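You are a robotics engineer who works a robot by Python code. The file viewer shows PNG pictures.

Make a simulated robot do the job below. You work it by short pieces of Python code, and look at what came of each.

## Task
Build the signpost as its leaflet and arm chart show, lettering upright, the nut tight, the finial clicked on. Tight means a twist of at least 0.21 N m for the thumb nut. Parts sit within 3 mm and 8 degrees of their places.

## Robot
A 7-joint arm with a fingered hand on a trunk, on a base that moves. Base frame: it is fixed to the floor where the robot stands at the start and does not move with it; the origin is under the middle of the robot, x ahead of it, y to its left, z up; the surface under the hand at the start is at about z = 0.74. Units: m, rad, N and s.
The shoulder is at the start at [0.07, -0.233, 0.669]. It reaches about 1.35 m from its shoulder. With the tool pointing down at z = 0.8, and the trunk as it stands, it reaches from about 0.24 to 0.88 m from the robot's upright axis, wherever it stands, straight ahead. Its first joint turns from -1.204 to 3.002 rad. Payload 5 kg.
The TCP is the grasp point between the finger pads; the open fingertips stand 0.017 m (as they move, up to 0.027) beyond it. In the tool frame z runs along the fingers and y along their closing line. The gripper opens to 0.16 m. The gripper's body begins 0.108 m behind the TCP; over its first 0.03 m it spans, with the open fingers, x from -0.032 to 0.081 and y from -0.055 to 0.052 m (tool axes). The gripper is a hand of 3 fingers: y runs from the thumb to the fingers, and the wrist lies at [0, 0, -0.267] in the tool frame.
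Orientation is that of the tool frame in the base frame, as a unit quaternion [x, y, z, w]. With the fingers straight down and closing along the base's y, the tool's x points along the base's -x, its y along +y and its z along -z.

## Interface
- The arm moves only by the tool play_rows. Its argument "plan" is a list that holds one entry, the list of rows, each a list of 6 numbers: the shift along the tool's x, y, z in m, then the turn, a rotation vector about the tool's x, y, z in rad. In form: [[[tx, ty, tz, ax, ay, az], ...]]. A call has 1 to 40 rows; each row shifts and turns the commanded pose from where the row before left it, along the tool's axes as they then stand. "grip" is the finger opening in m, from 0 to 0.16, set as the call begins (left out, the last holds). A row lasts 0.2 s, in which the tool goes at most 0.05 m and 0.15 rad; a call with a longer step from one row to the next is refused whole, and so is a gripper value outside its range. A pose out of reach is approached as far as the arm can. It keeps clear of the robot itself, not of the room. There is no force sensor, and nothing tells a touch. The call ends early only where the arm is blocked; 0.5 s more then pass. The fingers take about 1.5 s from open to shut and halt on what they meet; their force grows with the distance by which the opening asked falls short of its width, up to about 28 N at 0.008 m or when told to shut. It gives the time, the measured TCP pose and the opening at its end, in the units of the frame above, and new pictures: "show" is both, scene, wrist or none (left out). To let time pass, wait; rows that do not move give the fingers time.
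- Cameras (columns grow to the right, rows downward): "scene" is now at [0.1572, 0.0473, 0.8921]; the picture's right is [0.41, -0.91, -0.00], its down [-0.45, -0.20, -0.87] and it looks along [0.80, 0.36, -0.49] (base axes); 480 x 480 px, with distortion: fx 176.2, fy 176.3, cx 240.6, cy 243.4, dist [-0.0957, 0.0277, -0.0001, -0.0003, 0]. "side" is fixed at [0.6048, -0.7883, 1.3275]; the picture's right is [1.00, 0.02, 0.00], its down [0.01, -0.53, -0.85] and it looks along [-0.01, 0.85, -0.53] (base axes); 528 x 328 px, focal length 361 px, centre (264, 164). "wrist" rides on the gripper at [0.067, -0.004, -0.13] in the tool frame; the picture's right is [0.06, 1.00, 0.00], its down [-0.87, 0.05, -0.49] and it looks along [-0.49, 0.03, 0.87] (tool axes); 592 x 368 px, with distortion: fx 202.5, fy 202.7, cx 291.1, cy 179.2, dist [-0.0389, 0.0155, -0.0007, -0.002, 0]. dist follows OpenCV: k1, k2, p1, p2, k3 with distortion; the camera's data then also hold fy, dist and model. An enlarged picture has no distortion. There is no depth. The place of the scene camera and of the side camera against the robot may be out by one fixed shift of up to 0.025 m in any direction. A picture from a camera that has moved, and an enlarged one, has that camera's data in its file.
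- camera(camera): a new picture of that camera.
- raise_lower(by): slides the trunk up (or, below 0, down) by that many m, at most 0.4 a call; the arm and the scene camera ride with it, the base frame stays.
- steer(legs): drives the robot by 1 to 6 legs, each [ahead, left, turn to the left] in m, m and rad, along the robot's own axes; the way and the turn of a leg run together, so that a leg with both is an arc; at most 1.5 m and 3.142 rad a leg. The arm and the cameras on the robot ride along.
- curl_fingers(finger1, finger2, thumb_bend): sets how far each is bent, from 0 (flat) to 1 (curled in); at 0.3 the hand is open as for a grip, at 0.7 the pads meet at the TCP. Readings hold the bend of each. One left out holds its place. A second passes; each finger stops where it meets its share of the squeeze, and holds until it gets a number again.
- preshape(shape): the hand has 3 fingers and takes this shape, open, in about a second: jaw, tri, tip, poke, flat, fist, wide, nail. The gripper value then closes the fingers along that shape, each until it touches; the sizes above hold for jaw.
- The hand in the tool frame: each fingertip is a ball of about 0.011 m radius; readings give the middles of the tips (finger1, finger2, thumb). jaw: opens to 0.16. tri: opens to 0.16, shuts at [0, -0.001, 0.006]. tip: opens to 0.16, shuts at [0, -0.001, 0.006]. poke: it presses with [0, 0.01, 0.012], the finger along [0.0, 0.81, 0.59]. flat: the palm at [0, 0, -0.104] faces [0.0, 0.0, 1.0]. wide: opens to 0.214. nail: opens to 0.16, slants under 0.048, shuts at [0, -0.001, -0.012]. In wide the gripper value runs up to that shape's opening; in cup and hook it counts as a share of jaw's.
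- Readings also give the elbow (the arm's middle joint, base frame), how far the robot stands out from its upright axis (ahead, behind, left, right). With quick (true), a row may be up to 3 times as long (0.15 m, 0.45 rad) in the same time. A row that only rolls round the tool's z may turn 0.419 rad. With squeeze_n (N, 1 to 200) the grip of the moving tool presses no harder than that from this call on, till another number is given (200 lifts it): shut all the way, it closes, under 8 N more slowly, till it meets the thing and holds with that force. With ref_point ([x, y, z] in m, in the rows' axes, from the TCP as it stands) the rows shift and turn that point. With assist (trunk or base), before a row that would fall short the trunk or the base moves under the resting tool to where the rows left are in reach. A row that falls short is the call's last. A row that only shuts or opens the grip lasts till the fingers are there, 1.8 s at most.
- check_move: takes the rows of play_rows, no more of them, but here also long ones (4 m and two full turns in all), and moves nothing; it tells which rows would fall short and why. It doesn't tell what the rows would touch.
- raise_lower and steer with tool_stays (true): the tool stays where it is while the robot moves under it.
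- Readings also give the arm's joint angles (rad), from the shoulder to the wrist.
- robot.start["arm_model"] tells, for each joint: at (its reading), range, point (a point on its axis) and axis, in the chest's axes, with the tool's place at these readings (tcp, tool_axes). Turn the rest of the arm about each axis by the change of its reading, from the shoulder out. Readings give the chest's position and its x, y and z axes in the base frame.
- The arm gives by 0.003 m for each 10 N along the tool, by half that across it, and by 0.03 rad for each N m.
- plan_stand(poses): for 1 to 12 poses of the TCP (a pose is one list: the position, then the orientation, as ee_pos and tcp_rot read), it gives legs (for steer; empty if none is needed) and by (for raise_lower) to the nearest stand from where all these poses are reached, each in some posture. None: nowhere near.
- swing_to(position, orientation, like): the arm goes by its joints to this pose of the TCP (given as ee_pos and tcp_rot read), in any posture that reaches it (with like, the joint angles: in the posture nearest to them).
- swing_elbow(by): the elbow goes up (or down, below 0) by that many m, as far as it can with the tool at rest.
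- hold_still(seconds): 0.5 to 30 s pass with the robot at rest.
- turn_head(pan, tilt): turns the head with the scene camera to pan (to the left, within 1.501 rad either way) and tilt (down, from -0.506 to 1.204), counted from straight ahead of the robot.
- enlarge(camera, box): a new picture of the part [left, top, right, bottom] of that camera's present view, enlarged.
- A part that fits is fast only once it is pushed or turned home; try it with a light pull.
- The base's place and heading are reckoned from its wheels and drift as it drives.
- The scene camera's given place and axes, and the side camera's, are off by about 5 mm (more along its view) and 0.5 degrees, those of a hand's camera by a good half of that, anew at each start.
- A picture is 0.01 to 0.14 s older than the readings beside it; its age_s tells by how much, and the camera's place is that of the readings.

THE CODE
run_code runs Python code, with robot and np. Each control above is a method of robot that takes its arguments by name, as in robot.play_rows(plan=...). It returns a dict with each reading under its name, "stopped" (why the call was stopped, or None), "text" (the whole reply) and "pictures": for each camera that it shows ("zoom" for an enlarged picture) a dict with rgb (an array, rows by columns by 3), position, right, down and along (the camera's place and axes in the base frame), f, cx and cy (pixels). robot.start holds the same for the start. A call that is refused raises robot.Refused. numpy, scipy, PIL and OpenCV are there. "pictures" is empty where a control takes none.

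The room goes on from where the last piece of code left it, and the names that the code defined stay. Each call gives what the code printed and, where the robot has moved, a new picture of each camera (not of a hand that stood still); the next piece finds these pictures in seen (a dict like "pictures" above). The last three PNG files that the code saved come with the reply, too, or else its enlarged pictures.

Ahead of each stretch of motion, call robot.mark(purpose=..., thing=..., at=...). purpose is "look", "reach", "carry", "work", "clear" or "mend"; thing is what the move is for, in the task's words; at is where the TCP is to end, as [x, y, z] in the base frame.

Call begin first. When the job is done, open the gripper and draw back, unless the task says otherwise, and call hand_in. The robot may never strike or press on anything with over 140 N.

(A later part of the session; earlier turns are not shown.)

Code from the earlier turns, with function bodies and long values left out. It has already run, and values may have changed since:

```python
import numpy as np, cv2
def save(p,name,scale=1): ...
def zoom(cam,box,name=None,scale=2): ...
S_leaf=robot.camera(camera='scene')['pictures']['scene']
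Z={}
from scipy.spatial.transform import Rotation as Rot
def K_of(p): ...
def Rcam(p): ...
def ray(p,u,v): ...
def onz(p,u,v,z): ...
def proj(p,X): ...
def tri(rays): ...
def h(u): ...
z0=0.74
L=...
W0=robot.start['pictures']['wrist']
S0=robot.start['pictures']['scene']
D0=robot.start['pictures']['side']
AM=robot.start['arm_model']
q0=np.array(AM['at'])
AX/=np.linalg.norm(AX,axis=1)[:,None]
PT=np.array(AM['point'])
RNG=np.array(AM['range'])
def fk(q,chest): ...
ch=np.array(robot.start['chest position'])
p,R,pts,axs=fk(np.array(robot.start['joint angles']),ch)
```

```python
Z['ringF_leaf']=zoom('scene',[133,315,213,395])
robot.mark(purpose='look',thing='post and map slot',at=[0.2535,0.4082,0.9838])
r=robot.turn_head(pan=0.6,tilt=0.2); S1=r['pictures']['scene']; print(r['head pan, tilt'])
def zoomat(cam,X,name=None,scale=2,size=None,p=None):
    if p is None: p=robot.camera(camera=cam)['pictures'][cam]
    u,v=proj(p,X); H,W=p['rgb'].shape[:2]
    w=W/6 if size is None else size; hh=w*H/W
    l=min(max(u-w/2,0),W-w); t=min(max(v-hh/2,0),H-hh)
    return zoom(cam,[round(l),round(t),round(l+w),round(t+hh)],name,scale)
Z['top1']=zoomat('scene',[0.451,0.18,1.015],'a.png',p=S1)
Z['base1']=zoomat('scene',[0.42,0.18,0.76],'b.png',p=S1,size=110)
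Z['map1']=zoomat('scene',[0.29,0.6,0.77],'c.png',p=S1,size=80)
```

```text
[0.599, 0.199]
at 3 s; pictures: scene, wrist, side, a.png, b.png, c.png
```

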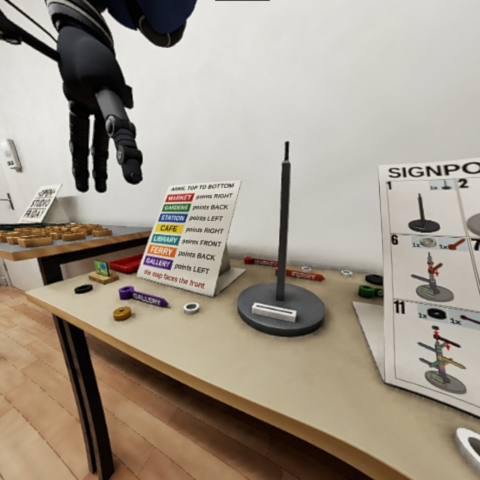

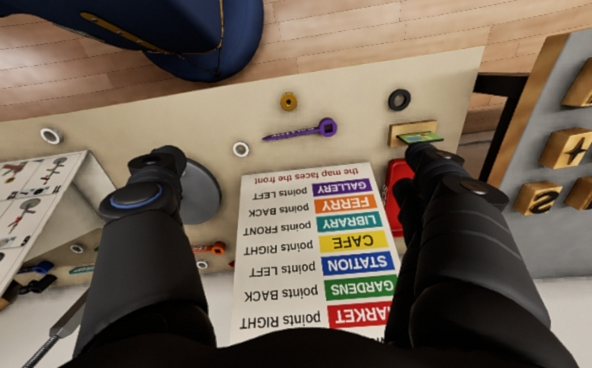

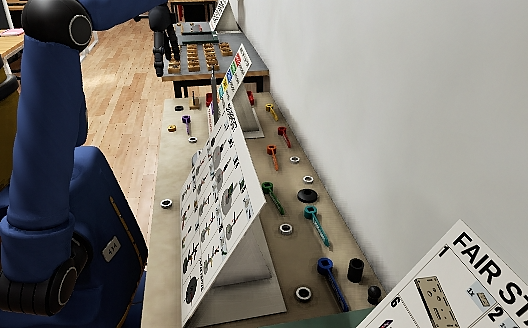

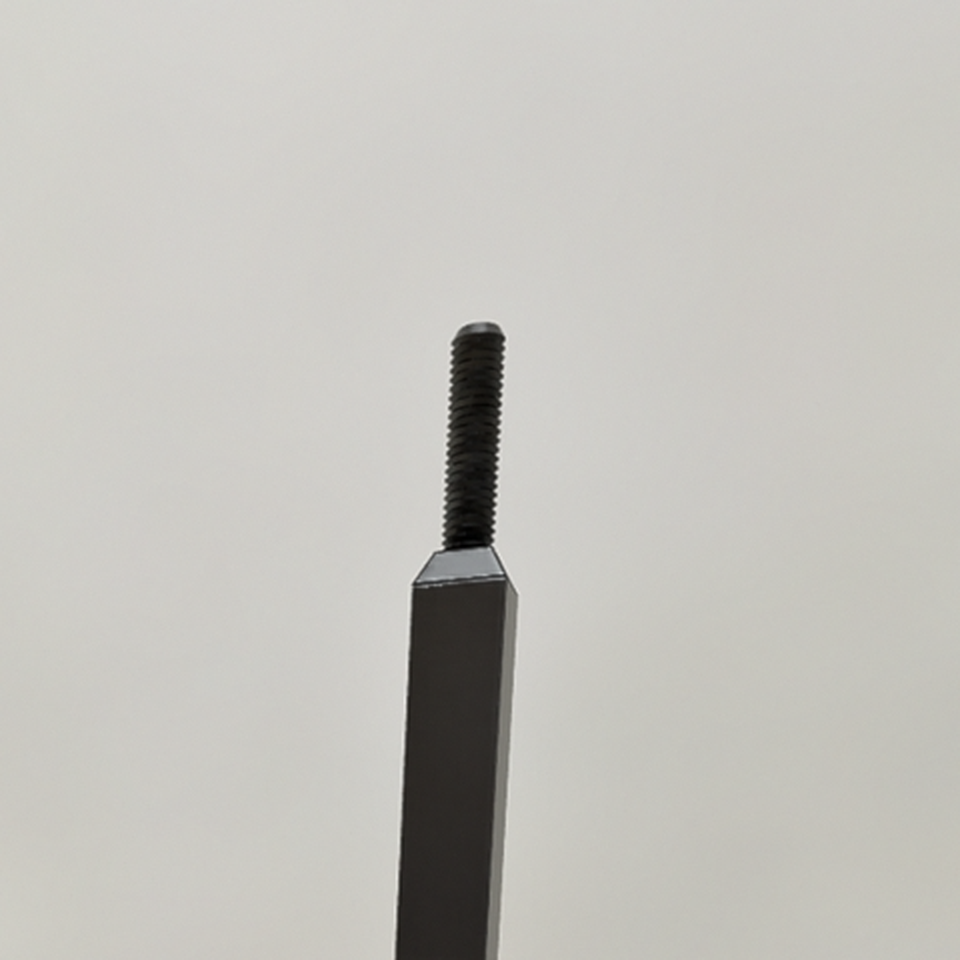

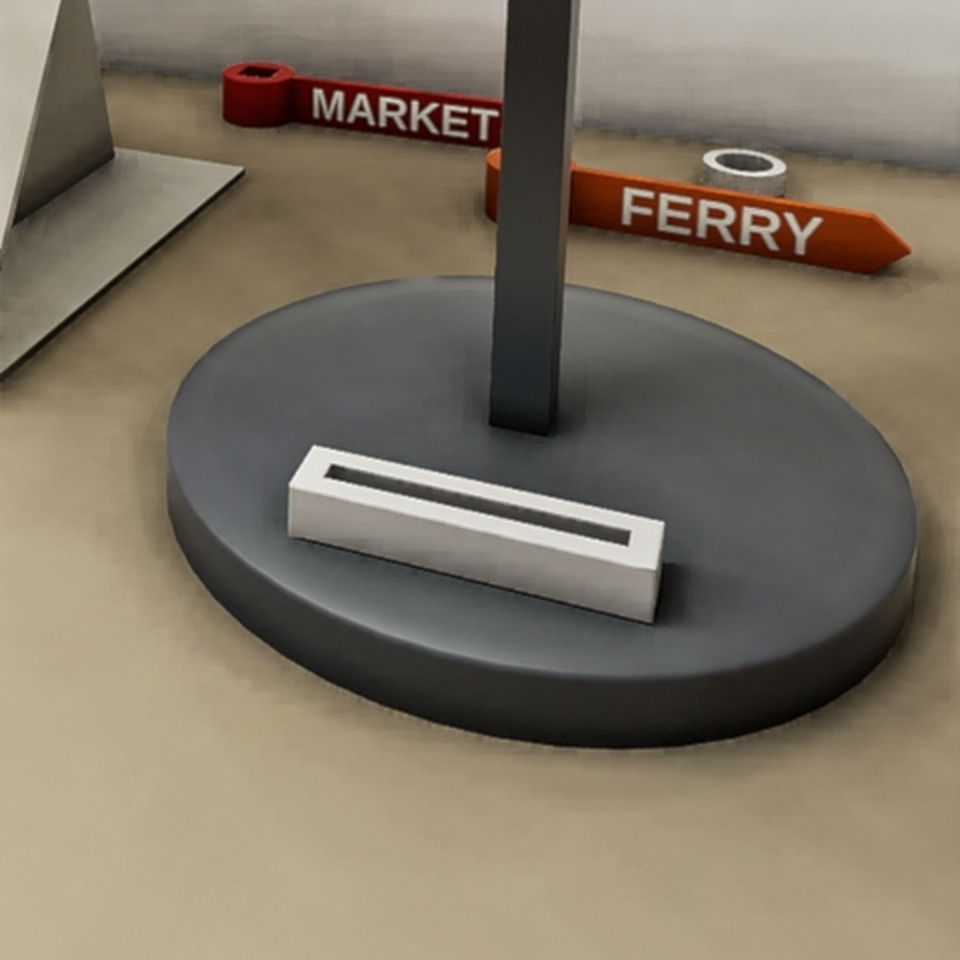

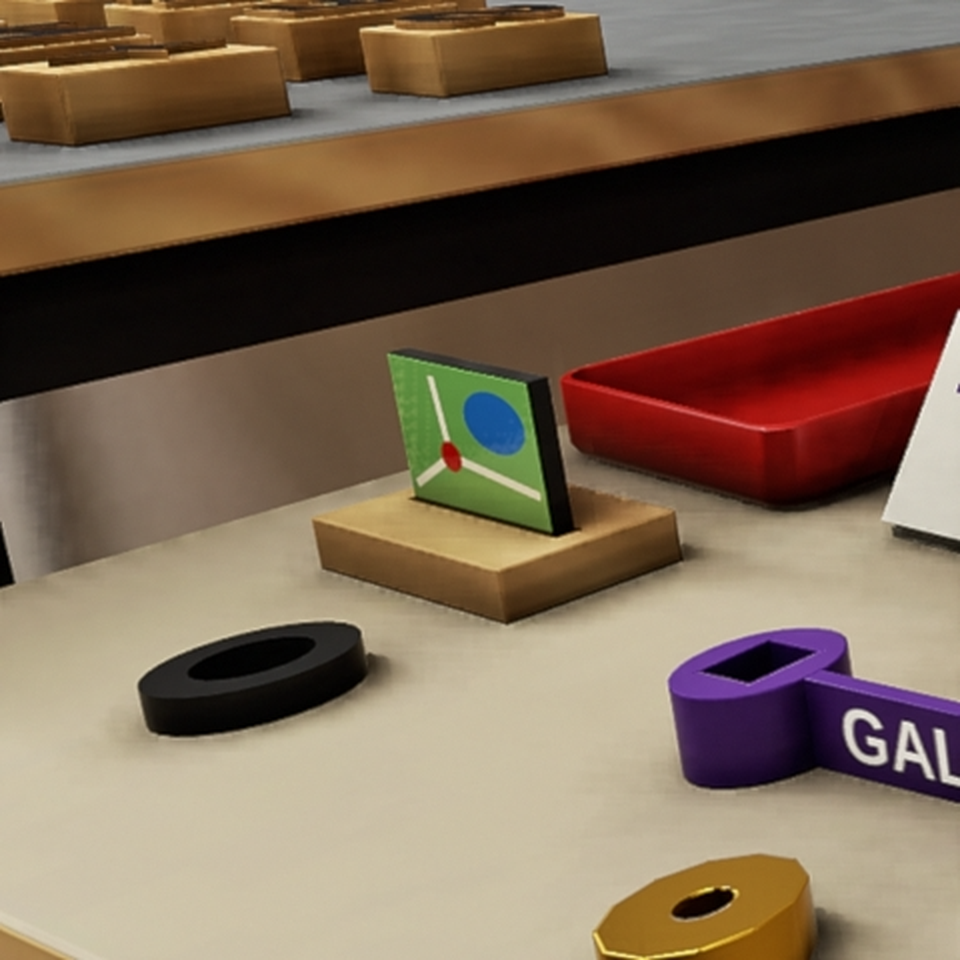

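```python
Z['collar_s']=zoomat('side',[0.709,-0.004,0.75],'a.png',p=D0)
Z['sleeve_s']=zoomat('side',[0.78,-0.30,0.76],'b.png',p=D0)
Z['cafe_s']=zoomat('side',[0.64,0.45,0.75],'c.png',p=D0)
```

```text
at 3 s; pictures: a.png, b.png, c.png
```

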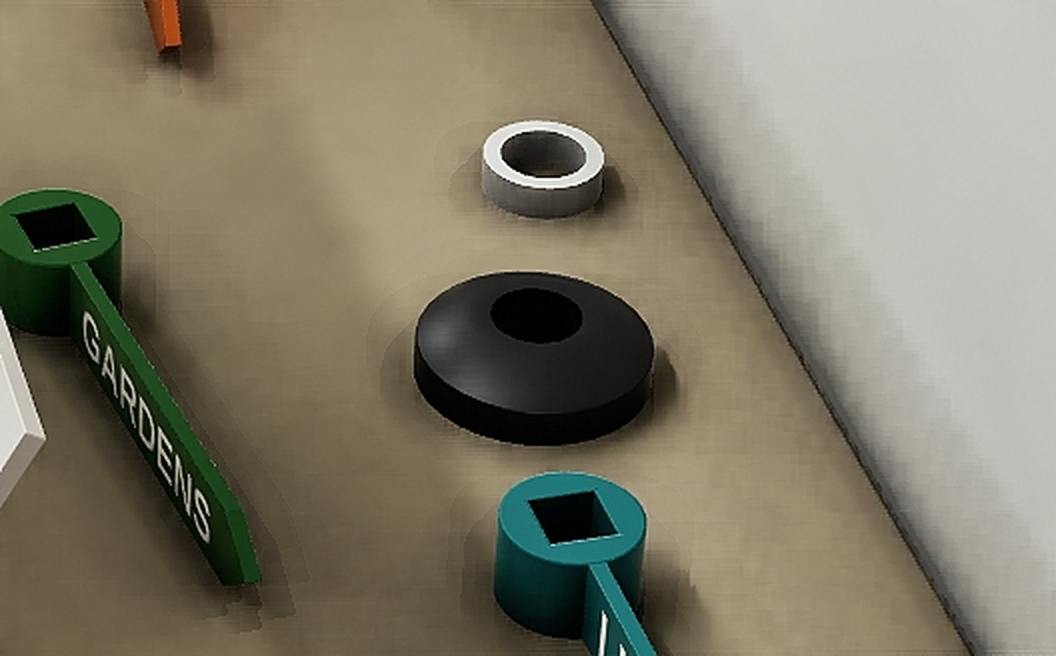

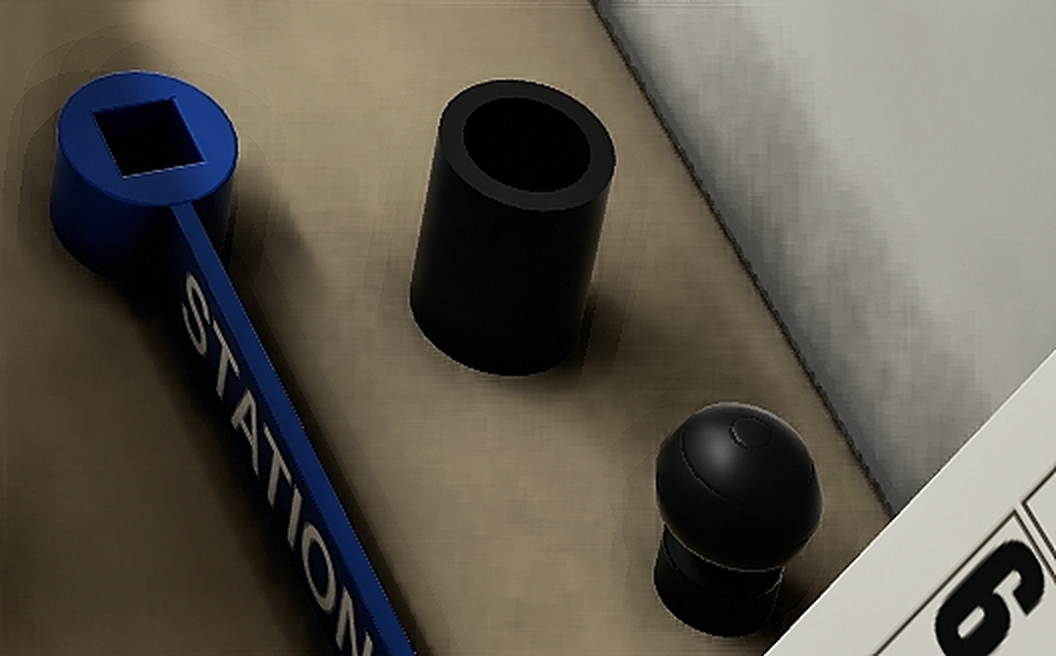

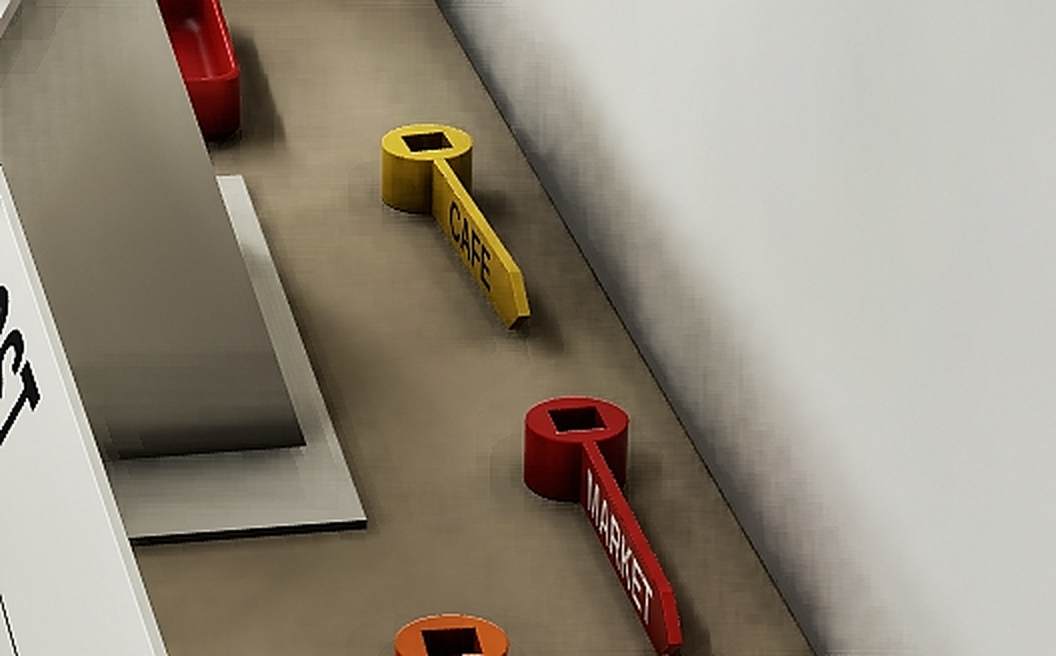

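```python
def P(p,u,v,z): return onz(p,h(u),h(v),z)
def zat(p,u,v,xy):
    o,d=ray(p,h(u),h(v)); t=((np.array(xy[:2])-o[:2])@d[:2])/(d[:2]@d[:2]); return o[2]+t*d[2]
def width(p,u1,v1,u2,v2,z): return np.linalg.norm(P(p,u1,v1,z)-P(p,u2,v2,z))
p=Z['collar_s']; print(p['f'])
b=P(p,535,445,z0); print('collar D',width(p,415,340,655,345,z0+.008),'rim h',zat(p,535,414,b)-z0,'ID',width(p,491,315,582,315,z0+.018))
c=P(p,535,343,z0+.008); print('collar h',zat(p,536,315,c)-z0)
b=P(p,543,217,z0); print('ring OD',width(p,483,154,604,154,z0+.008),'ID',width(p,501,154,586,154,z0+.008),'h',zat(p,543,187,b)-z0)
b=P(p,568,637,z0); print('hub OD',width(p,498,517,646,520,z0+.02),'h',zat(p,571,565,b)-z0,'sq',width(p,527,499,595,491,z0+.022),width(p,549,545,618,536,z0+.022))
p=Z['sleeve_s']; b=P(p,505,375,z0); hh=zat(p,535,211,b)-z0; print('sleeve h',hh,'OD',width(p,440,135,615,155,z0+hh),'ID',width(p,463,140,591,150,z0+hh))
b=P(p,718,585,z0); print('finial',b,'top',zat(p,751,431,b)-z0,'ball',width(p,656,480,823,495,z0+.028),'base',width(p,655,575,781,595,z0))
p=Z['top1']; T=[0.4514,0.1804]
F=[0.4514-.006,0.1804-.001]
print('top',zat(p,480,325,T),'thread bottom',zat(p,468,553,T),'sq top',zat(p,460,580,F))
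o=p['position']; 
def wd(p,u1,v1,u2,v2,xy):
    z=zat(p,(u1+u2)/2,(v1+v2)/2,xy); X=np.r_[xy[:2],z]; d=(X-p['position'])@p['along']; return np.hypot(u1-u2,v1-v2)/2/p['f']*d
print('thread D',wd(p,448,420,502,422,T),'face',wd(p,412,586,506,577,F))
p=Z['base1']; b=P(p,620,748,z0); hb=zat(p,622,679,b)-z0; print('base h',hb)
pts=np.array([P(p,u,v,z0+hb) for u,v in [(167,430),(622,679),(917,530),(470,276),(300,590),(830,637),(200,355),(800,370)]])
def circfit(Q):
    A=np.c_[2*Q[:,:2],np.ones(len(Q))]; s=np.linalg.lstsq(A,(Q[:,:2]**2).sum(1),rcond=None)[0]; r=np.sqrt(s[2]+s[0]**2+s[1]**2); return s[:2],r,np.linalg.norm(Q[:,:2]-s[:2],axis=1)-r
print(circfit(pts)); print('post foot',P(p,490,427,z0+hb),P(p,549,435,z0+hb))
a=P(p,289,536,z0+hb);b=P(p,654,622,z0+hb); print('slot block',a,b,np.linalg.norm(a-b),np.degrees(np.arctan2(*(a-b)[1::-1]))); hs=zat(p,657,569,b); print(hs-z0,zat(p,289,487,a)-z0)
print([P(p,u,v,hs) for u,v in [(315,446),(664,521),(657,569),(289,487),(332,464),(631,530),(629,546),(323,477)]])
p=Z['map1']; b=P(p,505,623,z0); hm=zat(p,499,571,b); print('holder h',hm-z0); a=P(p,414,497,hm);b=P(p,555,535,hm);c=P(p,574,529,hm); print(a,b,c,np.linalg.norm(a-b),np.linalg.norm(c-b),zat(p,388,354,a)-z0,zat(p,529,383,b)-z0)
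b=P(p,215,735,z0);print('washer h',zat(p,210,701,b)-z0)
Z['hand1']=zoom('scene',[40,60,170,200],'a.png',2)
Z['hand2']=zoom('scene',[0,0,210,210],'b.png',2)
Z['nut1']=zoomat('scene',[0.29,0.37,0.75],'c.png',p=S1,size=90)
```

```text
2153.0
collar D 0.053771224242186166 rim h 0.008514089270273084 ID 0.02027970789296741
collar h 0.01575026067426355
ring OD 0.028991320784530074 ID 0.02036580385690127 h 0.0085926874838258
hub OD 0.030690606540247155 h 0.01912451500100376 sq 0.01472491031161573 0.014816457723670825
sleeve h 0.039456408991675684 OD 0.028455978557980894 ID 0.020902600136135843
finial [ 0.8068 -0.334   0.74  ] top 0.03645058743178531 ball 0.025450175138134367 base 0.019556181266377325
top 1.038832097001528 thread bottom 1.0077098492234182 sq top 1.0025903707279078
thread D 0.008021165902611737 face 0.013981913179890405
base h 0.013786844693639777
(array([0.4484, 0.1791]), np.float64(0.08299297092363891), array([-0.0006,  0.0015, -0.0002,  0.0017, -0.0013,  0.0007, -0.    , -0.0018]))
post foot [0.4447 0.1854 0.7538] [0.449  0.1727 0.7538]
slot block [0.3816 0.2022 0.7538] [0.3965 0.1324 0.7538] 0.07136851473432164 102.07700178644505
0.02475522164919719 0.024809984882010916
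[array([0.3981, 0.2058, 0.7648]), array([0.4124, 0.1361, 0.7648]), array([0.3965, 0.1326, 0.7648]), array([0.3816, 0.2024, 0.7648]), array([0.394 , 0.1994, 0.7648]), array([0.4059, 0.1404, 0.7648]), array([0.4006, 0.1391, 0.7648]), array([0.3886, 0.1985, 0.7648])]
holder h 0.012785287728866335
[0.2885 0.6553 0.7528] [0.2992 0.5957 0.7528] [0.3033 0.5963 0.7528] 0.060557591479429525 0.004115775604841793 0.05096817916253982 0.05143482729270743
washer h 0.0074521881968525605
at 3 s; pictures: a.png, b.png, c.png
```

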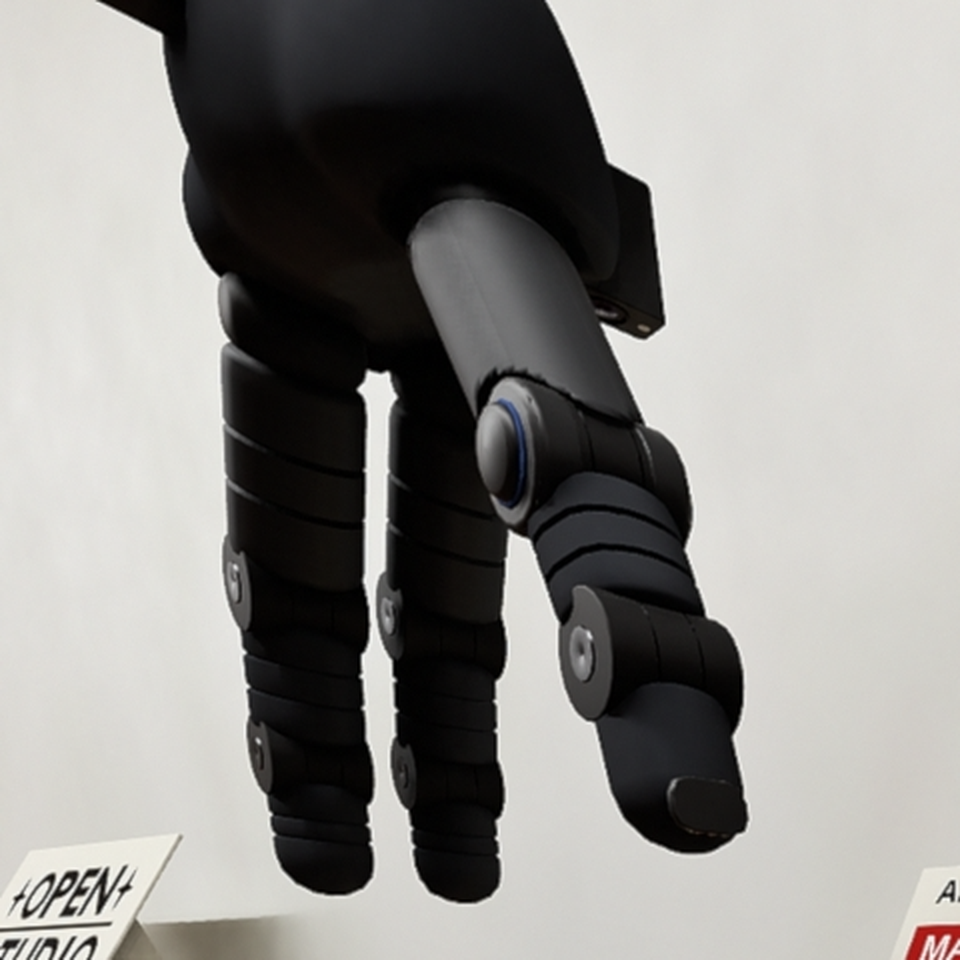

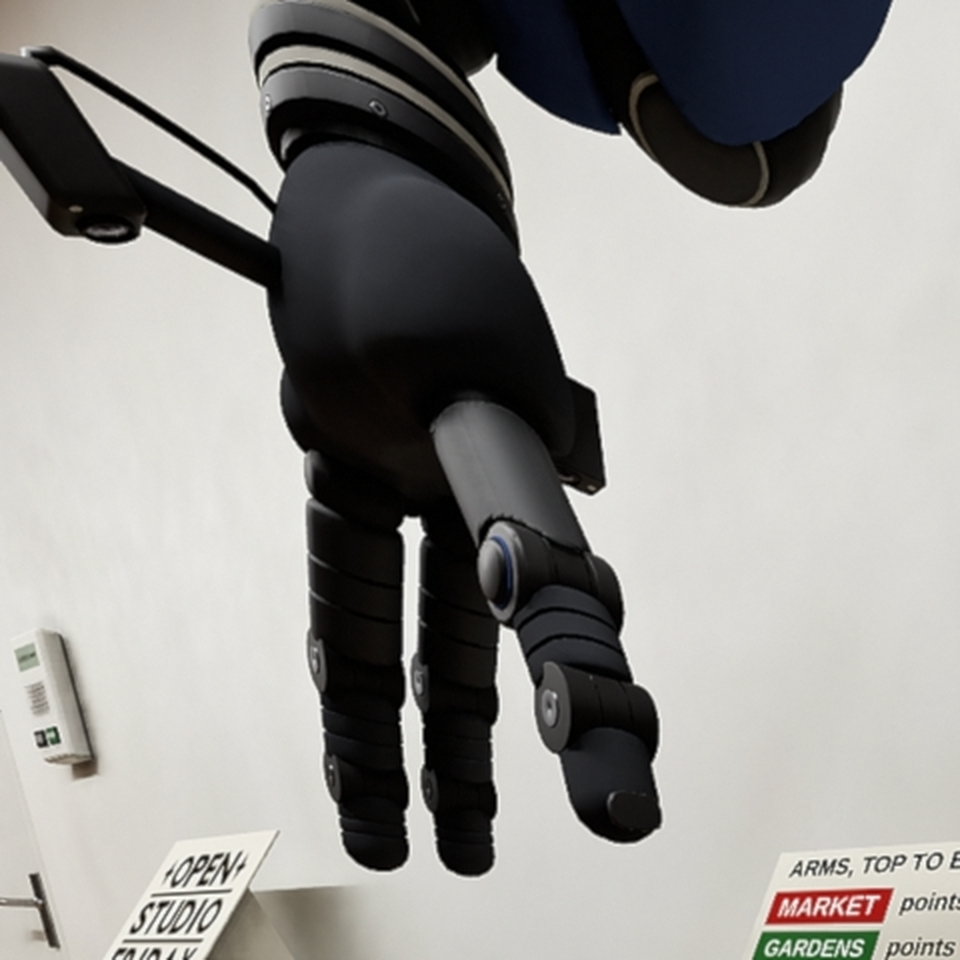

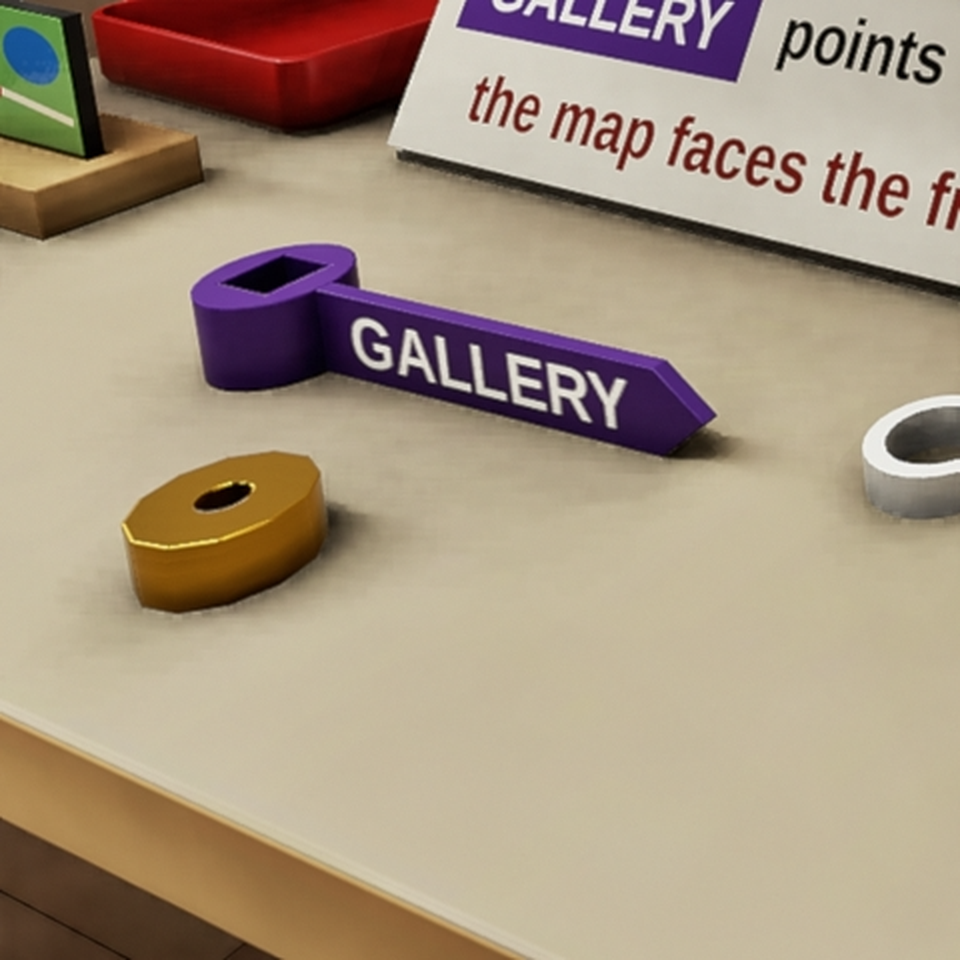

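```python
from scipy.optimize import least_squares
TH=np.radians(12.0)
U=np.array([np.cos(TH),np.sin(TH),0]);V=np.array([-np.sin(TH),np.cos(TH),0]);EZ=np.array([0,0,1.])
def uv(X): return np.array([X[0]*U[0]+X[1]*U[1],X[0]*V[0]+X[1]*V[1]]+list(X[2:]))
def xyz(u,v,z): return u*U+v*V+z*EZ
def lean(phi,al):
    ps=np.radians(phi)+TH;a=np.radians(al);l=np.array([np.cos(ps),np.sin(ps),0])
    z=-(l*np.sin(a)+EZ*np.cos(a));x=l*np.cos(a)-EZ*np.sin(a)
    return np.array([x,np.cross(z,x),z]).T
off=np.array([-.013,.010,0])
raw={'collar':(.7094,-.0036),'sleeve':(.782,-.2775),'finial':(.8068,-.334),'cafe':(.606,.5784),'market':(.6506,.3677),'ferry':(.6135,.2315),'gardens':(.6013,.0207),'library':(.7096,-.0834),'station':(.7227,-.2589),'ringA':(.6465,-.1379),'ringB':(.6744,-.3248),'ringC':(.686,.179),'ringD':(.7181,.0683),'ringE':(.3435,.3047),'ringF':(.3392,-.0492),'gallery':(.2908,.461),'nut':(.2528,.3909),'washer':(.236,.5814),'post':(.4514,.1804),'map':(.295,.626),'wall1':(.7879,-.0806),'wall2':(.8373,-.3192),'wall3':(.6048,.7827),'ltl':(.5125,.0447),'ltr':(.5996,-.362),'ctr':(.5494,.3376),'lbl':(.3671,.0118),'lbr':(.4459,-.3856),'lfoot':(.6404,-.3611),'cfoot':(.5895,.3381),'cfoot2':(.5434,.594),'edge':(.2761,.0948)}
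POS={k:np.r_[v,z0]+off for k,v in raw.items()}
for k in POS: print(k,POS[k][:2],uv(POS[k])[:2])
print('chart bottom', uv(onz(W0,242,175,z0)),uv(onz(W0,369,162,z0)))
def ik(p,R,chest,qs,w=0.02,elbow=None):
    def f(q):
        pp,RR,pts,_=fk(q,chest)
        return np.r_[(pp-p)*10,Rot.from_matrix(RR@R.T).as_rotvec()*3,w*(q-qs)]
    s=least_squares(f,np.clip(qs,RNG[:,0]+.011,RNG[:,1]-.011),bounds=(RNG[:,0]+.01,RNG[:,1]-.01),xtol=1e-6,ftol=1e-6)
    e=f(s.x); return s.x,np.linalg.norm(e[:6])
for q in [[.7,0,0,1.0,0,0,0],[1.5,.3,-.5,1.0,0,0,0],[1.5,1.0,-1.2,1.0,0,0,0],[1.5,0,0,0.1,0,0,0]]:
    p,R,pts,_=fk(np.array(q),ch);print(q,p,pts[3],pts[4])
```

```text
collar [0.6964 0.0064] [ 0.6825 -0.1385]
sleeve [ 0.769  -0.2675] [ 0.6966 -0.4215]
finial [ 0.7938 -0.324 ] [ 0.7091 -0.482 ]
cafe [0.593  0.5884] [0.7024 0.4523]
market [0.6376 0.3777] [0.7022 0.2369]
ferry [0.6005 0.2415] [0.6376 0.1114]
gardens [0.5883 0.0307] [ 0.5818 -0.0923]
library [ 0.6966 -0.0734] [ 0.6661 -0.2166]
station [ 0.7097 -0.2489] [ 0.6424 -0.391 ]
ringA [ 0.6335 -0.1279] [ 0.5931 -0.2568]
ringB [ 0.6614 -0.3148] [ 0.5815 -0.4454]
ringC [0.673 0.189] [0.6976 0.0449]
ringD [0.7051 0.0783] [ 0.706 -0.07 ]
ringE [0.3305 0.3147] [0.3887 0.2391]
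ringF [ 0.3262 -0.0392] [ 0.3109 -0.1062]
gallery [0.2778 0.471 ] [0.3697 0.4029]
nut [0.2398 0.4009] [0.3179 0.3423]
washer [0.223  0.5914] [0.3411 0.5321]
post [0.4384 0.1904] [0.4684 0.0951]
map [0.282 0.636] [0.4081 0.5635]
wall1 [ 0.7749 -0.0706] [ 0.7433 -0.2302]
wall2 [ 0.8243 -0.3092] [ 0.742  -0.4738]
wall3 [0.5918 0.7927] [0.7437 0.6523]
ltl [0.4995 0.0547] [ 0.5    -0.0503]
ltr [ 0.5866 -0.352 ] [ 0.5006 -0.4663]
ctr [0.5364 0.3476] [0.5969 0.2285]
lbl [0.3541 0.0218] [ 0.3509 -0.0523]
lbr [ 0.4329 -0.3756] [ 0.3453 -0.4574]
lfoot [ 0.6274 -0.3511] [ 0.5407 -0.4739]
cfoot [0.5765 0.3481] [0.6363 0.2206]
cfoot2 [0.5304 0.604 ] [0.6444 0.4805]
edge [0.2631 0.1048] [0.2791 0.0478]
chart bottom [0.4498 0.2236 0.74  ] [0.4591 0.4875 0.74  ]
[0.7, 0, 0, 1.0, 0, 0, 0] [ 1.2452 -0.233   0.3307] [ 0.4619 -0.2329  0.2654] [ 0.8873 -0.2329  0.2835]
[1.5, 0.3, -0.5, 1.0, 0, 0, 0] [ 1.177  -0.2233  1.19  ] [ 0.6134 -0.3817  0.6656] [ 0.9299 -0.3047  0.9398]
[1.5, 1.0, -1.2, 1.0, 0, 0, 0] [ 1.1663 -0.7477  0.8405] [ 0.4037 -0.6866  0.6605] [ 0.816  -0.7366  0.7543]
[1.5, 0, 0, 0.1, 0, 0, 0] [ 1.4193 -0.2331  0.6556] [ 0.6334 -0.233   0.6689] [ 1.0585 -0.233   0.6444]
at 3 s; pictures: none, as the robot has not moved
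```

```python
import time
def rod(a,t):
    K=np.array([[0,-a[2],a[1]],[a[2],0,-a[0]],[-a[1],a[0],0]]);return np.eye(3)+np.sin(t)*K+(1-np.cos(t))*K@K
TCP0=np.array(AM['tcp']);TA=np.array(AM['tool_axes']).T
TA=Rot.from_matrix(TA).as_matrix()
def fk(q,chest):
    R=np.eye(3);t=np.zeros(3);pts=np.zeros((7,3));axs=np.zeros((7,3))
    for i in range(7):
        p=R@PT[i]+t;a=R@AX[i];pts[i]=p;axs[i]=a
        Ri=rod(a,q[i]-q0[i]);R=Ri@R;t=Ri@(t-p)+p
    return R@TCP0+t+chest,R@TA,pts+chest,axs
def logR(M):
    v=np.array([M[2,1]-M[1,2],M[0,2]-M[2,0],M[1,0]-M[0,1]])/2;s=np.linalg.norm(v);c=(np.trace(M)-1)/2
    if s<1e-6: return v if c>0 else Rot.from_matrix(M).as_rotvec()
    return v/s*np.arctan2(s,c)
def swivel(pts):
    s,e,w=pts[1],pts[3],pts[4];n=(w-s)/np.linalg.norm(w-s);up=EZ-n*n[2];up/=np.linalg.norm(up);rt=np.cross(n,up)
    return np.arctan2((e-s)@rt,(e-s)@up)   # 0 = elbow up, +90 = elbow to the right
def ik(p,R,chest,qs,sw=None,it=60):
    q=np.array(qs,float)
    for k in range(it):
        pp,RR,pts,axs=fk(q,chest)
        e=np.r_[p-pp,0.3*logR(R@RR.T)]
        J=np.vstack([np.cross(axs,pp-pts).T,0.3*axs.T])
        if sw is not None:
            s0=swivel(pts);js=np.zeros(7)
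            for i in range(4):
                d=pts.copy();d[i+1:]+=1e-4*np.cross(axs[i],pts[i+1:]-pts[i]);js[i]=(swivel(d)-s0)/1e-4
            J=np.vstack([J,0.2*js]);e=np.r_[e,0.2*((sw-s0+np.pi)%(2*np.pi)-np.pi)]
        if np.linalg.norm(e)<2e-5:break
        dq=J.T@np.linalg.solve(J@J.T+1e-4*np.eye(len(e)),e)
        q=q+dq*min(1,0.4/np.abs(dq).max())
    return q,np.linalg.norm(e)
def margin(q): return np.minimum(q-RNG[:,0],RNG[:,1]-q)
HAND=[(0,s*.028,.003,.012) for s in(1,-1)]+[(x,s*y,z,.015) for x in(-.016,.016) for s in(1,-1) for y,z in((.038,-.025),(.05,-.055),(.04,-.09))]+[(0,y,z,.034) for y in(-.022,0,.022) for z in(-.135,-.16)]+[(-.036,0,-.125,.012),(-.036,0,-.15,.012),(.072,-.004,-.135,.018),(.088,-.004,-.16,.018),(.05,0,-.14,.01),(0,0,-.195,.045),(0,0,-.23,.045),(0,0,-.267,.055)]
HAND=np.array(HAND)
def spheres(p,R,pts):
    S=[np.c_[HAND[:,:3]@R.T+p,HAND[:,3]]]
    if pts is not None:
        S.append(np.array([np.r_[pts[5]+(pts[4]-pts[5])*t,.06] for t in(.5,1)]))
        S.append(np.array([np.r_[pts[4]+(pts[3]-pts[4])*t,.062] for t in np.linspace(0.1,1,10)]))
    return np.vstack(S)
def boxd(Q,c,Rb,hs):
    d=np.abs((Q-c)@Rb)-hs;return np.linalg.norm(np.maximum(d,0),axis=1)+np.minimum(d.max(1),0)
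def sign_boxes(ub,ut,v0,v1,uf):
    a=np.array([ut-ub,0,.258]);Ln=np.linalg.norm(a);a/=Ln;Rb=np.array([a,[0,1,0],np.cross(a,[0,1,0])]).T
    B=[(np.array([(ub+ut)/2,(v0+v1)/2,z0+.129]),Rb,np.array([Ln/2,(v1-v0)/2,.003]))]
    B.append((np.array([(uf+ut)/2-.035,(v0+v1)/2,z0+.09]),np.eye(3),np.array([.045,(v1-v0)/2-.04,.09])))
    return B
OB={'leaf':sign_boxes(.349,.502,-.470,-.048,.541),'chart':sign_boxes(.449,.598,.223,.488,.64)}
WALL=.743;POSTUV=np.array([.4684,.0951])
def clear(p,R,pts=None,post=True):
    S=spheres(p,R,pts);Q=np.c_[S[:,:3]@U,S[:,:3]@V,S[:,2]];r=S[:,3];o={}
    for k in OB:o[k]=min((boxd(Q,*b)-r).min() for b in OB[k])
    o['wall']=(WALL-Q[:,0]-r).min()
    if post:
        d=np.hypot(np.linalg.norm(Q[:,:2]-POSTUV,axis=1),np.maximum(Q[:,2]-1.04,0))-.009-r;o['post']=d[2:].min()
    return o
QS=np.array([1.9,0.3,-2.0,1.2,0.3,1.0,0.])
def scan(p,R,cz,sws=(20,40,60,80,100)):
    out=[];q=QS.copy()
    for sw in sws:
        q,e=ik(p,R,np.array([0.002,0,cz-.003]),q,np.radians(sw))
        q[6]=(q[6]+np.pi)%(2*np.pi)-np.pi
        if e>1e-3: out.append(None);q=QS.copy();continue
        c=clear(p,R,fk(q,np.array([0.002,0,cz-.003]))[2]);out.append((q.copy(),c))
    return out
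def show(name,z,phi,al,czs=(1.07,1.27,1.45)):
    p=np.r_[POS[name][:2],z]
    for cz in czs:
        s=f'{name} z{z} phi{phi} a{al} cz{cz}: '
        for o in scan(p,lean(phi,al),cz):
            if o is None:s+=' ---- |'
            else:
                m=margin(o[0]);k=min(o[1],key=o[1].get);s+=f' m{m.min():.2f}(J{m.argmin()+1}) {k[0]}{o[1][k]*1000:.0f} |'
        print(s)
t=time.time()
for a in [('collar',.753,135,30),('collar',.753,225,30),('sleeve',.77,135,30),('sleeve',.77,225,30),('finial',.77,180,15),('cafe',.755,235,30),('cafe',.755,125,30),('gardens',.755,90,20),('ringB',.755,270,30),('post',.765,180,30),('post',1.06,180,30),('post',1.06,180,0),('washer',.75,180,0)]: show(*a)
print(time.time()-t)
```

```text
collar z0.753 phi135 a30 cz1.07:  m0.10(J3) l14 | m0.31(J5) w18 | m-0.01(J5) w18 | m-0.33(J5) w18 | m-0.66(J5) l-17 |
collar z0.753 phi135 a30 cz1.27:  m-0.07(J3) w18 | m0.15(J3) w18 | m0.10(J5) w18 | m-0.20(J5) w18 | m-0.51(J5) w18 |
collar z0.753 phi135 a30 cz1.45:  m-0.23(J3) w18 | m0.01(J3) w18 | m0.25(J5) w18 | m0.04(J5) w18 | m-0.19(J5) w18 |
collar z0.753 phi225 a30 cz1.07:  m-0.22(J3) l16 | m0.04(J3) l17 | m0.36(J4) w18 | m0.37(J4) w18 | m0.22(J5) l-27 |
collar z0.753 phi225 a30 cz1.27:  m-0.26(J3) w18 | m-0.00(J3) w18 | m0.32(J3) w18 | m0.50(J4) w18 | m0.44(J5) l-2 |
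collar z0.753 phi225 a30 cz1.45:  m-0.30(J3) w18 | m-0.02(J3) w18 | m0.31(J3) w18 | m0.70(J3) w18 | m0.72(J5) l10 |
sleeve z0.77 phi135 a30 cz1.07:  m-0.25(J3) w4 | m0.02(J3) w4 | m0.18(J5) w4 | m-0.14(J5) w4 | m-0.46(J5) l-2 |
sleeve z0.77 phi135 a30 cz1.27:  m-0.28(J3) w4 | m-0.01(J3) w4 | m0.30(J5) w4 | m0.03(J5) w4 | m-0.26(J5) w4 |
sleeve z0.77 phi135 a30 cz1.45:  m-0.29(J3) w4 | m-0.01(J3) w4 | m0.33(J3) w4 | m0.32(J5) w4 | m0.18(J5) w4 |
sleeve z0.77 phi225 a30 cz1.07:  m-0.56(J3) w4 | m-0.30(J3) w4 | m0.07(J3) w4 | m0.54(J4) w4 | m0.24(J5) w4 |
sleeve z0.77 phi225 a30 cz1.27:  m-0.47(J3) w4 | m-0.17(J3) w4 | m0.24(J3) w4 | m0.65(J4) w4 | m0.39(J5) w4 |
sleeve z0.77 phi225 a30 cz1.45:  m-0.35(J3) w4 | m-0.02(J3) w4 | m0.41(J3) w4 | m0.83(J5) w4 | m0.57(J5) w4 |
finial z0.77 phi180 a15 cz1.07:  m-0.46(J3) w10 | m-0.18(J3) w10 | m0.19(J3) w10 | m0.21(J5) w10 | m-0.10(J5) w10 |
finial z0.77 phi180 a15 cz1.27:  m-0.41(J3) w10 | m-0.11(J3) w10 | m0.27(J3) w10 | m0.37(J5) w10 | m0.09(J5) w10 |
finial z0.77 phi180 a15 cz1.45:  m-0.34(J3) w10 | m-0.02(J3) w10 | m0.38(J3) w10 | m0.56(J5) w10 | m0.35(J5) w10 |
cafe z0.755 phi235 a30 cz1.07:  m-0.20(J2) c-35 | m-0.08(J2) c-32 | m-0.01(J2) c-31 | m0.03(J2) c-31 | m0.04(J2) c-31 |
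cafe z0.755 phi235 a30 cz1.27:  m-0.33(J2) c-31 | m-0.19(J2) c-31 | m-0.08(J2) c-31 | m0.00(J2) c-31 | m0.05(J2) c-31 |
cafe z0.755 phi235 a30 cz1.45:  m-0.41(J2) c-31 | m-0.27(J2) c-31 | m-0.14(J2) c-31 | m-0.05(J2) c-31 | m0.02(J2) c-31 |
cafe z0.755 phi125 a30 cz1.07:  ---- | ---- | ---- | ---- | ---- |
cafe z0.755 phi125 a30 cz1.27:  ---- | ---- | ---- | ---- | m-1.39(J3) w-8 |
cafe z0.755 phi125 a30 cz1.45:  ---- | ---- | ---- | ---- | ---- |
gardens z0.755 phi90 a20 cz1.07:  m-0.98(J5) l-15 | m-1.03(J6) l-15 | m-1.17(J6) l-15 | m-1.30(J6) l-25 | m-1.41(J6) l-75 |
gardens z0.755 phi90 a20 cz1.27:  m-1.08(J6) l-15 | m-1.23(J6) l-15 | m-1.39(J6) l-17 | m-1.56(J6) l-32 | m-1.70(J6) l-63 |
gardens z0.755 phi90 a20 cz1.45:  m-1.09(J6) l-15 | m-1.28(J6) l-15 | m-1.48(J6) l-17 | m-1.70(J6) l-46 | m-1.90(J6) l-61 |
ringB z0.755 phi270 a30 cz1.07:  m-0.64(J3) l3 | m-0.37(J3) l3 | m0.01(J3) l3 | m0.37(J5) l3 | m0.02(J5) l3 |
ringB z0.755 phi270 a30 cz1.27:  m-0.50(J3) l3 | m-0.20(J3) l3 | m0.23(J3) l3 | m0.43(J5) l3 | m0.10(J5) l3 |
ringB z0.755 phi270 a30 cz1.45:  m-0.35(J3) l3 | m-0.01(J3) l3 | m0.45(J3) l3 | m0.50(J5) l3 | m0.21(J5) l3 |
post z0.765 phi180 a30 cz1.07:  m-0.02(J2) p10 | m0.09(J2) p10 | m0.03(J5) p10 | m-0.32(J5) p10 | m-0.67(J5) l-31 |
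post z0.765 phi180 a30 cz1.27:  m-0.32(J2) p10 | m-0.13(J2) p10 | m0.03(J2) p10 | m-0.25(J5) p10 | m-0.60(J5) l3 |
post z0.765 phi180 a30 cz1.45:  m-0.45(J2) p10 | m-0.21(J2) p10 | m0.01(J2) p10 | m0.02(J5) p10 | m-0.24(J5) p10 |
post z1.06 phi180 a30 cz1.07:  m0.11(J1) p33 | m0.24(J4) p33 | m-0.05(J5) p33 | m-0.40(J5) p33 | m-0.73(J5) p33 |
post z1.06 phi180 a30 cz1.27:  m0.11(J4) p33 | m0.12(J4) p33 | m0.02(J5) p33 | m-0.32(J5) p33 | m-0.67(J5) p33 |
post z1.06 phi180 a30 cz1.45:  m-0.16(J2) p33 | m-0.02(J2) p33 | m0.03(J5) p33 | m-0.31(J5) p33 | m-0.66(J5) p33 |
post z1.06 phi180 a0 cz1.07:  m0.15(J1) p37 | m0.39(J1) p37 | m0.15(J5) p37 | m-0.20(J5) p37 | m-0.51(J5) p37 |
post z1.06 phi180 a0 cz1.27:  m0.24(J2) p37 | m0.34(J4) p37 | m0.34(J5) p37 | m-0.01(J5) p37 | m-0.35(J5) p37 |
post z1.06 phi180 a0 cz1.45:  m0.04(J2) p37 | m0.20(J2) p37 | m0.31(J2) p37 | m0.08(J5) p37 | m-0.26(J5) p37 |
washer z0.75 phi180 a0 cz1.07:  m-0.45(J2) c81 | m-0.43(J2) c81 | m-0.43(J2) c81 | m-0.44(J2) p33 | m-0.45(J2) p-33 |
washer z0.75 phi180 a0 cz1.27:  m-0.67(J2) c81 | m-0.60(J2) c81 | m-0.53(J2) c81 | m-0.47(J2) c81 | m-0.43(J2) p32 |
washer z0.75 phi180 a0 cz1.45:  m-0.84(J2) c81 | m-0.71(J2) c81 | m-0.60(J2) c81 | m-0.50(J2) c81 | m-0.42(J2) c81 |
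2.566474437713623
at 3 s; pictures: none, as the robot has not moved
```

```python
def Rz(a): return rod(EZ,a)
def fkb(q,B):  # B=(x,y,heading,cz)
    Rb=Rz(B[2]);c=np.array([B[0],B[1],B[3]-.003]);p,R,pts,axs=fk(q,np.zeros(3))
    return Rb@p+c,Rb@R,pts@Rb.T+c,axs@Rb.T
def ikb(p,R,B,qs,sw=None,it=40):
    Rb=Rz(B[2]);c=np.array([B[0],B[1],B[3]-.003]);pl=Rb.T@(p-c);Rl=Rb.T@R
    q=np.array(qs,float)
    for k in range(it):
        pp,RR,pts,axs=fk(q,np.zeros(3))
        ez=np.cross(RR[:,2],Rl[:,2])
        e=np.r_[pl-pp,0.3*ez@RR[:,:2]]
        J=np.vstack([np.cross(axs[:6],pp-pts[:6]).T,0.3*(axs[:6]@RR[:,:2]).T])
        if sw is not None:
            s0=swivel(pts);js=np.zeros(6)
            for i in range(4):
                d=pts.copy();d[i+1:]+=1e-4*np.cross(axs[i],pts[i+1:]-pts[i]);js[i]=(swivel(d)-s0)/1e-4
            J=np.vstack([J,0.2*js]);e=np.r_[e,0.2*((sw-s0+np.pi)%(2*np.pi)-np.pi)]
        if np.linalg.norm(e)<1e-4:break
        dq=J.T@np.linalg.solve(J@J.T+1e-4*np.eye(len(e)),e)
        q[:6]+=dq*min(1,0.4/np.abs(dq).max())
    pp,RR,pts,axs=fk(q,np.zeros(3))
    q[6]=(q[6]+logR(RR.T@Rl)[2]+np.pi)%(2*np.pi)-np.pi
    return q,np.linalg.norm(e)
def best(p,R,B,sws=(40,55,70,85),post=True):
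    bs=(-9,None,None,None);q=QS.copy()
    for sw in sws:
        q,e=ikb(p,R,B,q,np.radians(sw))
        if e>1e-3:q=QS.copy();continue
        c=clear(p,R,fkb(q,B)[2],post);m=margin(q);m[6]=max(m[6],0)*3
        s=min(m.min()/.3,min(c['leaf'],c['chart'])/.025,1.5)
        if s>bs[0]:bs=(s,sw,q.copy(),c)
    return bs
# hand-only clearance against lean direction
for n,z in [('collar',.753),('sleeve',.77),('gallery',.755),('ferry',.755),('library',.755),('cafe',.755),('station',.755),('ringA',.752),('ringB',.752),('ringC',.752),('ringD',.752),('ringE',.752),('ringF',.752),('post',.765),('post',.825),('post',.88),('post',.91)]:
    s=''
    for phi in range(0,360,15):
        c=clear(np.r_[POS[n][:2],z],lean(phi,30),None,post=(n!='post'))
        s+=f'{min(c.values())*1000:4.0f}'
    print(f'{n:8s}',s)
print(' '*8,''.join(f'{p:4d}' for p in range(0,360,15)))
```

```text
collar   -128-123-110 -89 -61 -29  -5   1   9  18   9 -19 -23 -17  -0  18   9   1  -5 -29 -61 -89-110-123
sleeve   -142-138-124-103 -75 -43 -19 -13  -5   4  10  -5  -9   8  11   4  -5 -13 -19 -43 -75-103-124-138
gallery   -17 -15 -13  20  23  27  32  39  41  45  50  57  64  57  50  45  41  39  32  27  23   4 -16 -14
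ferry     -83 -79 -65 -44 -16  16 -17 -48 -40 -13  16   1 -25 -20  10  21  25  46  40  16 -16 -44 -65 -79
library  -112-107 -94 -73 -45 -13  12  17  25   3 -21 -35 -40 -33 -17   9  25  17  12 -13 -45 -73 -94-107
cafe     -148-143-130-109 -81 -49 -24 -19 -11  -6 -24 -43 -41 -51 -55 -52 -20 -19 -24 -49 -81-109-130-143
station   -88 -83 -70 -49 -21  11  36  35  11 -20 -44 -59 -53 -42 -31  -8  21  37  36  11 -21 -49 -70 -83
ringA     -39 -34 -21   1  10   2  -3 -14 -38 -56 -55 -55 -52 -55 -59 -62 -32 -14  -3   2  10   1 -21 -34
ringB     -27 -22  -9   7  -1 -10 -15 -26 -50 -63 -53 -56 -41 -40 -22 -10 -13  -1   3  12  22  12  -9 -22
ringC    -143-139-125-104 -76 -44 -20 -14  -6   3  10  19  29  19  10   3  -6 -14 -20 -44 -76-104-125-139
ringD    -151-147-134-112 -85 -53 -28 -23 -14  -6   2  11   5   7   2  -6 -14 -23 -28 -53 -85-112-134-147
ringE      -7 -18 -18  -9   5   9  14  19  22  26  31  38  45  39  32  26  22  19  16 -16 -33 -12   7  -2
ringF     -32 -12 -11 -14 -14 -10  -5  -1   1   5  10  16  23  16  10   5   1  -1  -5 -10 -14 -20 -25 -39
post       63  38   7 -12  -3 -10  19  40  46  49  53  63  69  72  55  36   2 -11 -28 -41 -14  21  55  68
post       63  54  29   5 -13  19  49  56  56  58  67  76  78  70  64  49  25  -1  -6  -5  11  36  57  73
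post       70  68  30  -3  15  47  71  69  69  76  87  85  78  70  64  59  48  19  -7   0  32  40  56  73
post       77  68  29   6  30  62  80  77  79  87  95  88  80  73  65  63  57  33   5  -7  28  50  62  71
            0  15  30  45  60  75  90 105 120 135 150 165 180 195 210 225 240 255 270 285 300 315 330 345
at 3 s; pictures: none, as the robot has not moved
```

```python
def PP(n,z): return np.r_[POS[n][:2],z]
TASK=[('collar',.753,225,30),('sleeve',.77,210,30),('finial',.77,180,14),('cafe',.755,135,15),('market',.755,225,12),('ferry',.755,255,30),('library',.755,245,30),('station',.755,255,0),('gardens',.755,270,0),('ringA',.752,270,0),('ringB',.752,270,0),('ringC',.752,180,30),('ringD',.752,195,30),('ringE',.752,180,30),('ringF',.752,180,30),('gallery',.755,300,30),('washer',.752,180,0),('nut',.752,180,0),('map',.78,270,0),('post',.765,190,30),('post',1.06,190,30),('post',.825,120,30),('post',1.06,120,30),('post',.85,345,30),('post',1.06,345,30),('post',1.06,180,0),('post',.88,155,30)]
t=time.time();res=[]
for ub in(-0.08,0.0):
  for vb in(0.15,0.28,0.4):
    for hd in(0,):
      for cz in(1.15,1.3,1.45):
        B=np.r_[xyz(ub,vb,0)[:2],TH+np.radians(hd),cz]
        ms=[]
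        for n,z,phi,al in TASK:
            s,sw,q,c=best(PP(n,z),lean(phi,al),B,sws=(30,45,60,75,90))
            ms.append(-9 if q is None else margin(q)[:6].min())
        ms=np.array(ms);o=np.argsort(ms)[:4]
        print(ub,vb,hd,cz,[(TASK[i][0],TASK[i][1],TASK[i][2],round(ms[i],2)) for i in o])
print(time.time()-t)
```

```text
-0.08 0.15 0 1.15 [('ringF', 0.752, 180, np.float64(-0.97)), ('ringB', 0.752, 270, np.float64(-0.09)), ('post', 1.06, 190, np.float64(-0.0)), ('post', 0.765, 190, np.float64(0.01))]
-0.08 0.15 0 1.3 [('ringF', 0.752, 180, np.float64(-0.08)), ('post', 1.06, 190, np.float64(-0.06)), ('cafe', 0.755, 135, np.float64(0.02)), ('ringE', 0.752, 180, np.float64(0.02))]
-0.08 0.15 0 1.45 [('gardens', 0.755, 270, np.float64(-0.18)), ('post', 1.06, 190, np.float64(0.01)), ('cafe', 0.755, 135, np.float64(0.02)), ('map', 0.78, 270, np.float64(0.02))]
-0.08 0.28 0 1.15 [('ringF', 0.752, 180, np.float64(-0.29)), ('ringB', 0.752, 270, np.float64(-0.16)), ('gardens', 0.755, 270, np.float64(-0.14)), ('ringE', 0.752, 180, np.float64(-0.09))]
-0.08 0.28 0 1.3 [('post', 1.06, 190, np.float64(-0.12)), ('gardens', 0.755, 270, np.float64(-0.06)), ('ringF', 0.752, 180, np.float64(-0.02)), ('post', 0.88, 155, np.float64(0.02))]
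-0.08 0.28 0 1.45 [('post', 1.06, 190, np.float64(-0.05)), ('post', 0.88, 155, np.float64(0.04)), ('gardens', 0.755, 270, np.float64(0.05)), ('post', 0.825, 120, np.float64(0.05))]
-0.08 0.4 0 1.15 [('ringF', 0.752, 180, np.float64(-1.58)), ('ringE', 0.752, 180, np.float64(-0.19)), ('post', 0.88, 155, np.float64(-0.1)), ('ringB', 0.752, 270, np.float64(-0.1))]
-0.08 0.4 0 1.3 [('ringF', 0.752, 180, np.float64(-1.63)), ('gardens', 0.755, 270, np.float64(-0.14)), ('ringB', 0.752, 270, np.float64(-0.14)), ('post', 1.06, 190, np.float64(-0.1))]
-0.08 0.4 0 1.45 [('ringF', 0.752, 180, np.float64(-0.28)), ('ringB', 0.752, 270, np.float64(-0.11)), ('post', 1.06, 190, np.float64(-0.03)), ('post', 0.825, 120, np.float64(0.02))]
0.0 0.15 0 1.15 [('ringF', 0.752, 180, np.float64(-0.41)), ('post', 1.06, 190, np.float64(-0.14)), ('post', 0.765, 190, np.float64(-0.13)), ('post', 0.88, 155, np.float64(-0.09))]
0.0 0.15 0 1.3 [('post', 1.06, 190, np.float64(-0.2)), ('ringF', 0.752, 180, np.float64(-0.15)), ('ringE', 0.752, 180, np.float64(-0.09)), ('washer', 0.752, 180, np.float64(-0.0))]
0.0 0.15 0 1.45 [('post', 1.06, 190, np.float64(-0.13)), ('ringE', 0.752, 180, np.float64(-0.02)), ('map', 0.78, 270, np.float64(-0.01)), ('washer', 0.752, 180, np.float64(-0.0))]
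0.0 0.28 0 1.15 [('ringF', 0.752, 180, np.float64(-1.87)), ('sleeve', 0.77, 210, np.float64(-0.5)), ('post', 0.88, 155, np.float64(-0.23)), ('ringE', 0.752, 180, np.float64(-0.21))]
0.0 0.28 0 1.3 [('post', 1.06, 190, np.float64(-0.28)), ('ringF', 0.752, 180, np.float64(-0.15)), ('post', 0.88, 155, np.float64(-0.13)), ('gardens', 0.755, 270, np.float64(-0.11))]
0.0 0.28 0 1.45 [('post', 1.06, 190, np.float64(-0.2)), ('ringE', 0.752, 180, np.float64(-0.09)), ('post', 1.06, 120, np.float64(-0.01)), ('post', 0.88, 155, np.float64(0.0))]
0.0 0.4 0 1.15 [('ringF', 0.752, 180, np.float64(-2.05)), ('ringE', 0.752, 180, np.float64(-0.54)), ('post', 0.88, 155, np.float64(-0.27)), ('post', 1.06, 190, np.float64(-0.2))]
0.0 0.4 0 1.3 [('ringF', 0.752, 180, np.float64(-2.66)), ('ringE', 0.752, 180, np.float64(-0.38)), ('post', 1.06, 190, np.float64(-0.27)), ('post', 0.88, 155, np.float64(-0.17))]
0.0 0.4 0 1.45 [('post', 1.06, 190, np.float64(-0.18)), ('ringF', 0.752, 180, np.float64(-0.13)), ('post', 1.06, 120, np.float64(-0.08)), ('post', 0.88, 155, np.float64(-0.02))]
24.168955326080322
at 3 s; pictures: none, as the robot has not moved
```

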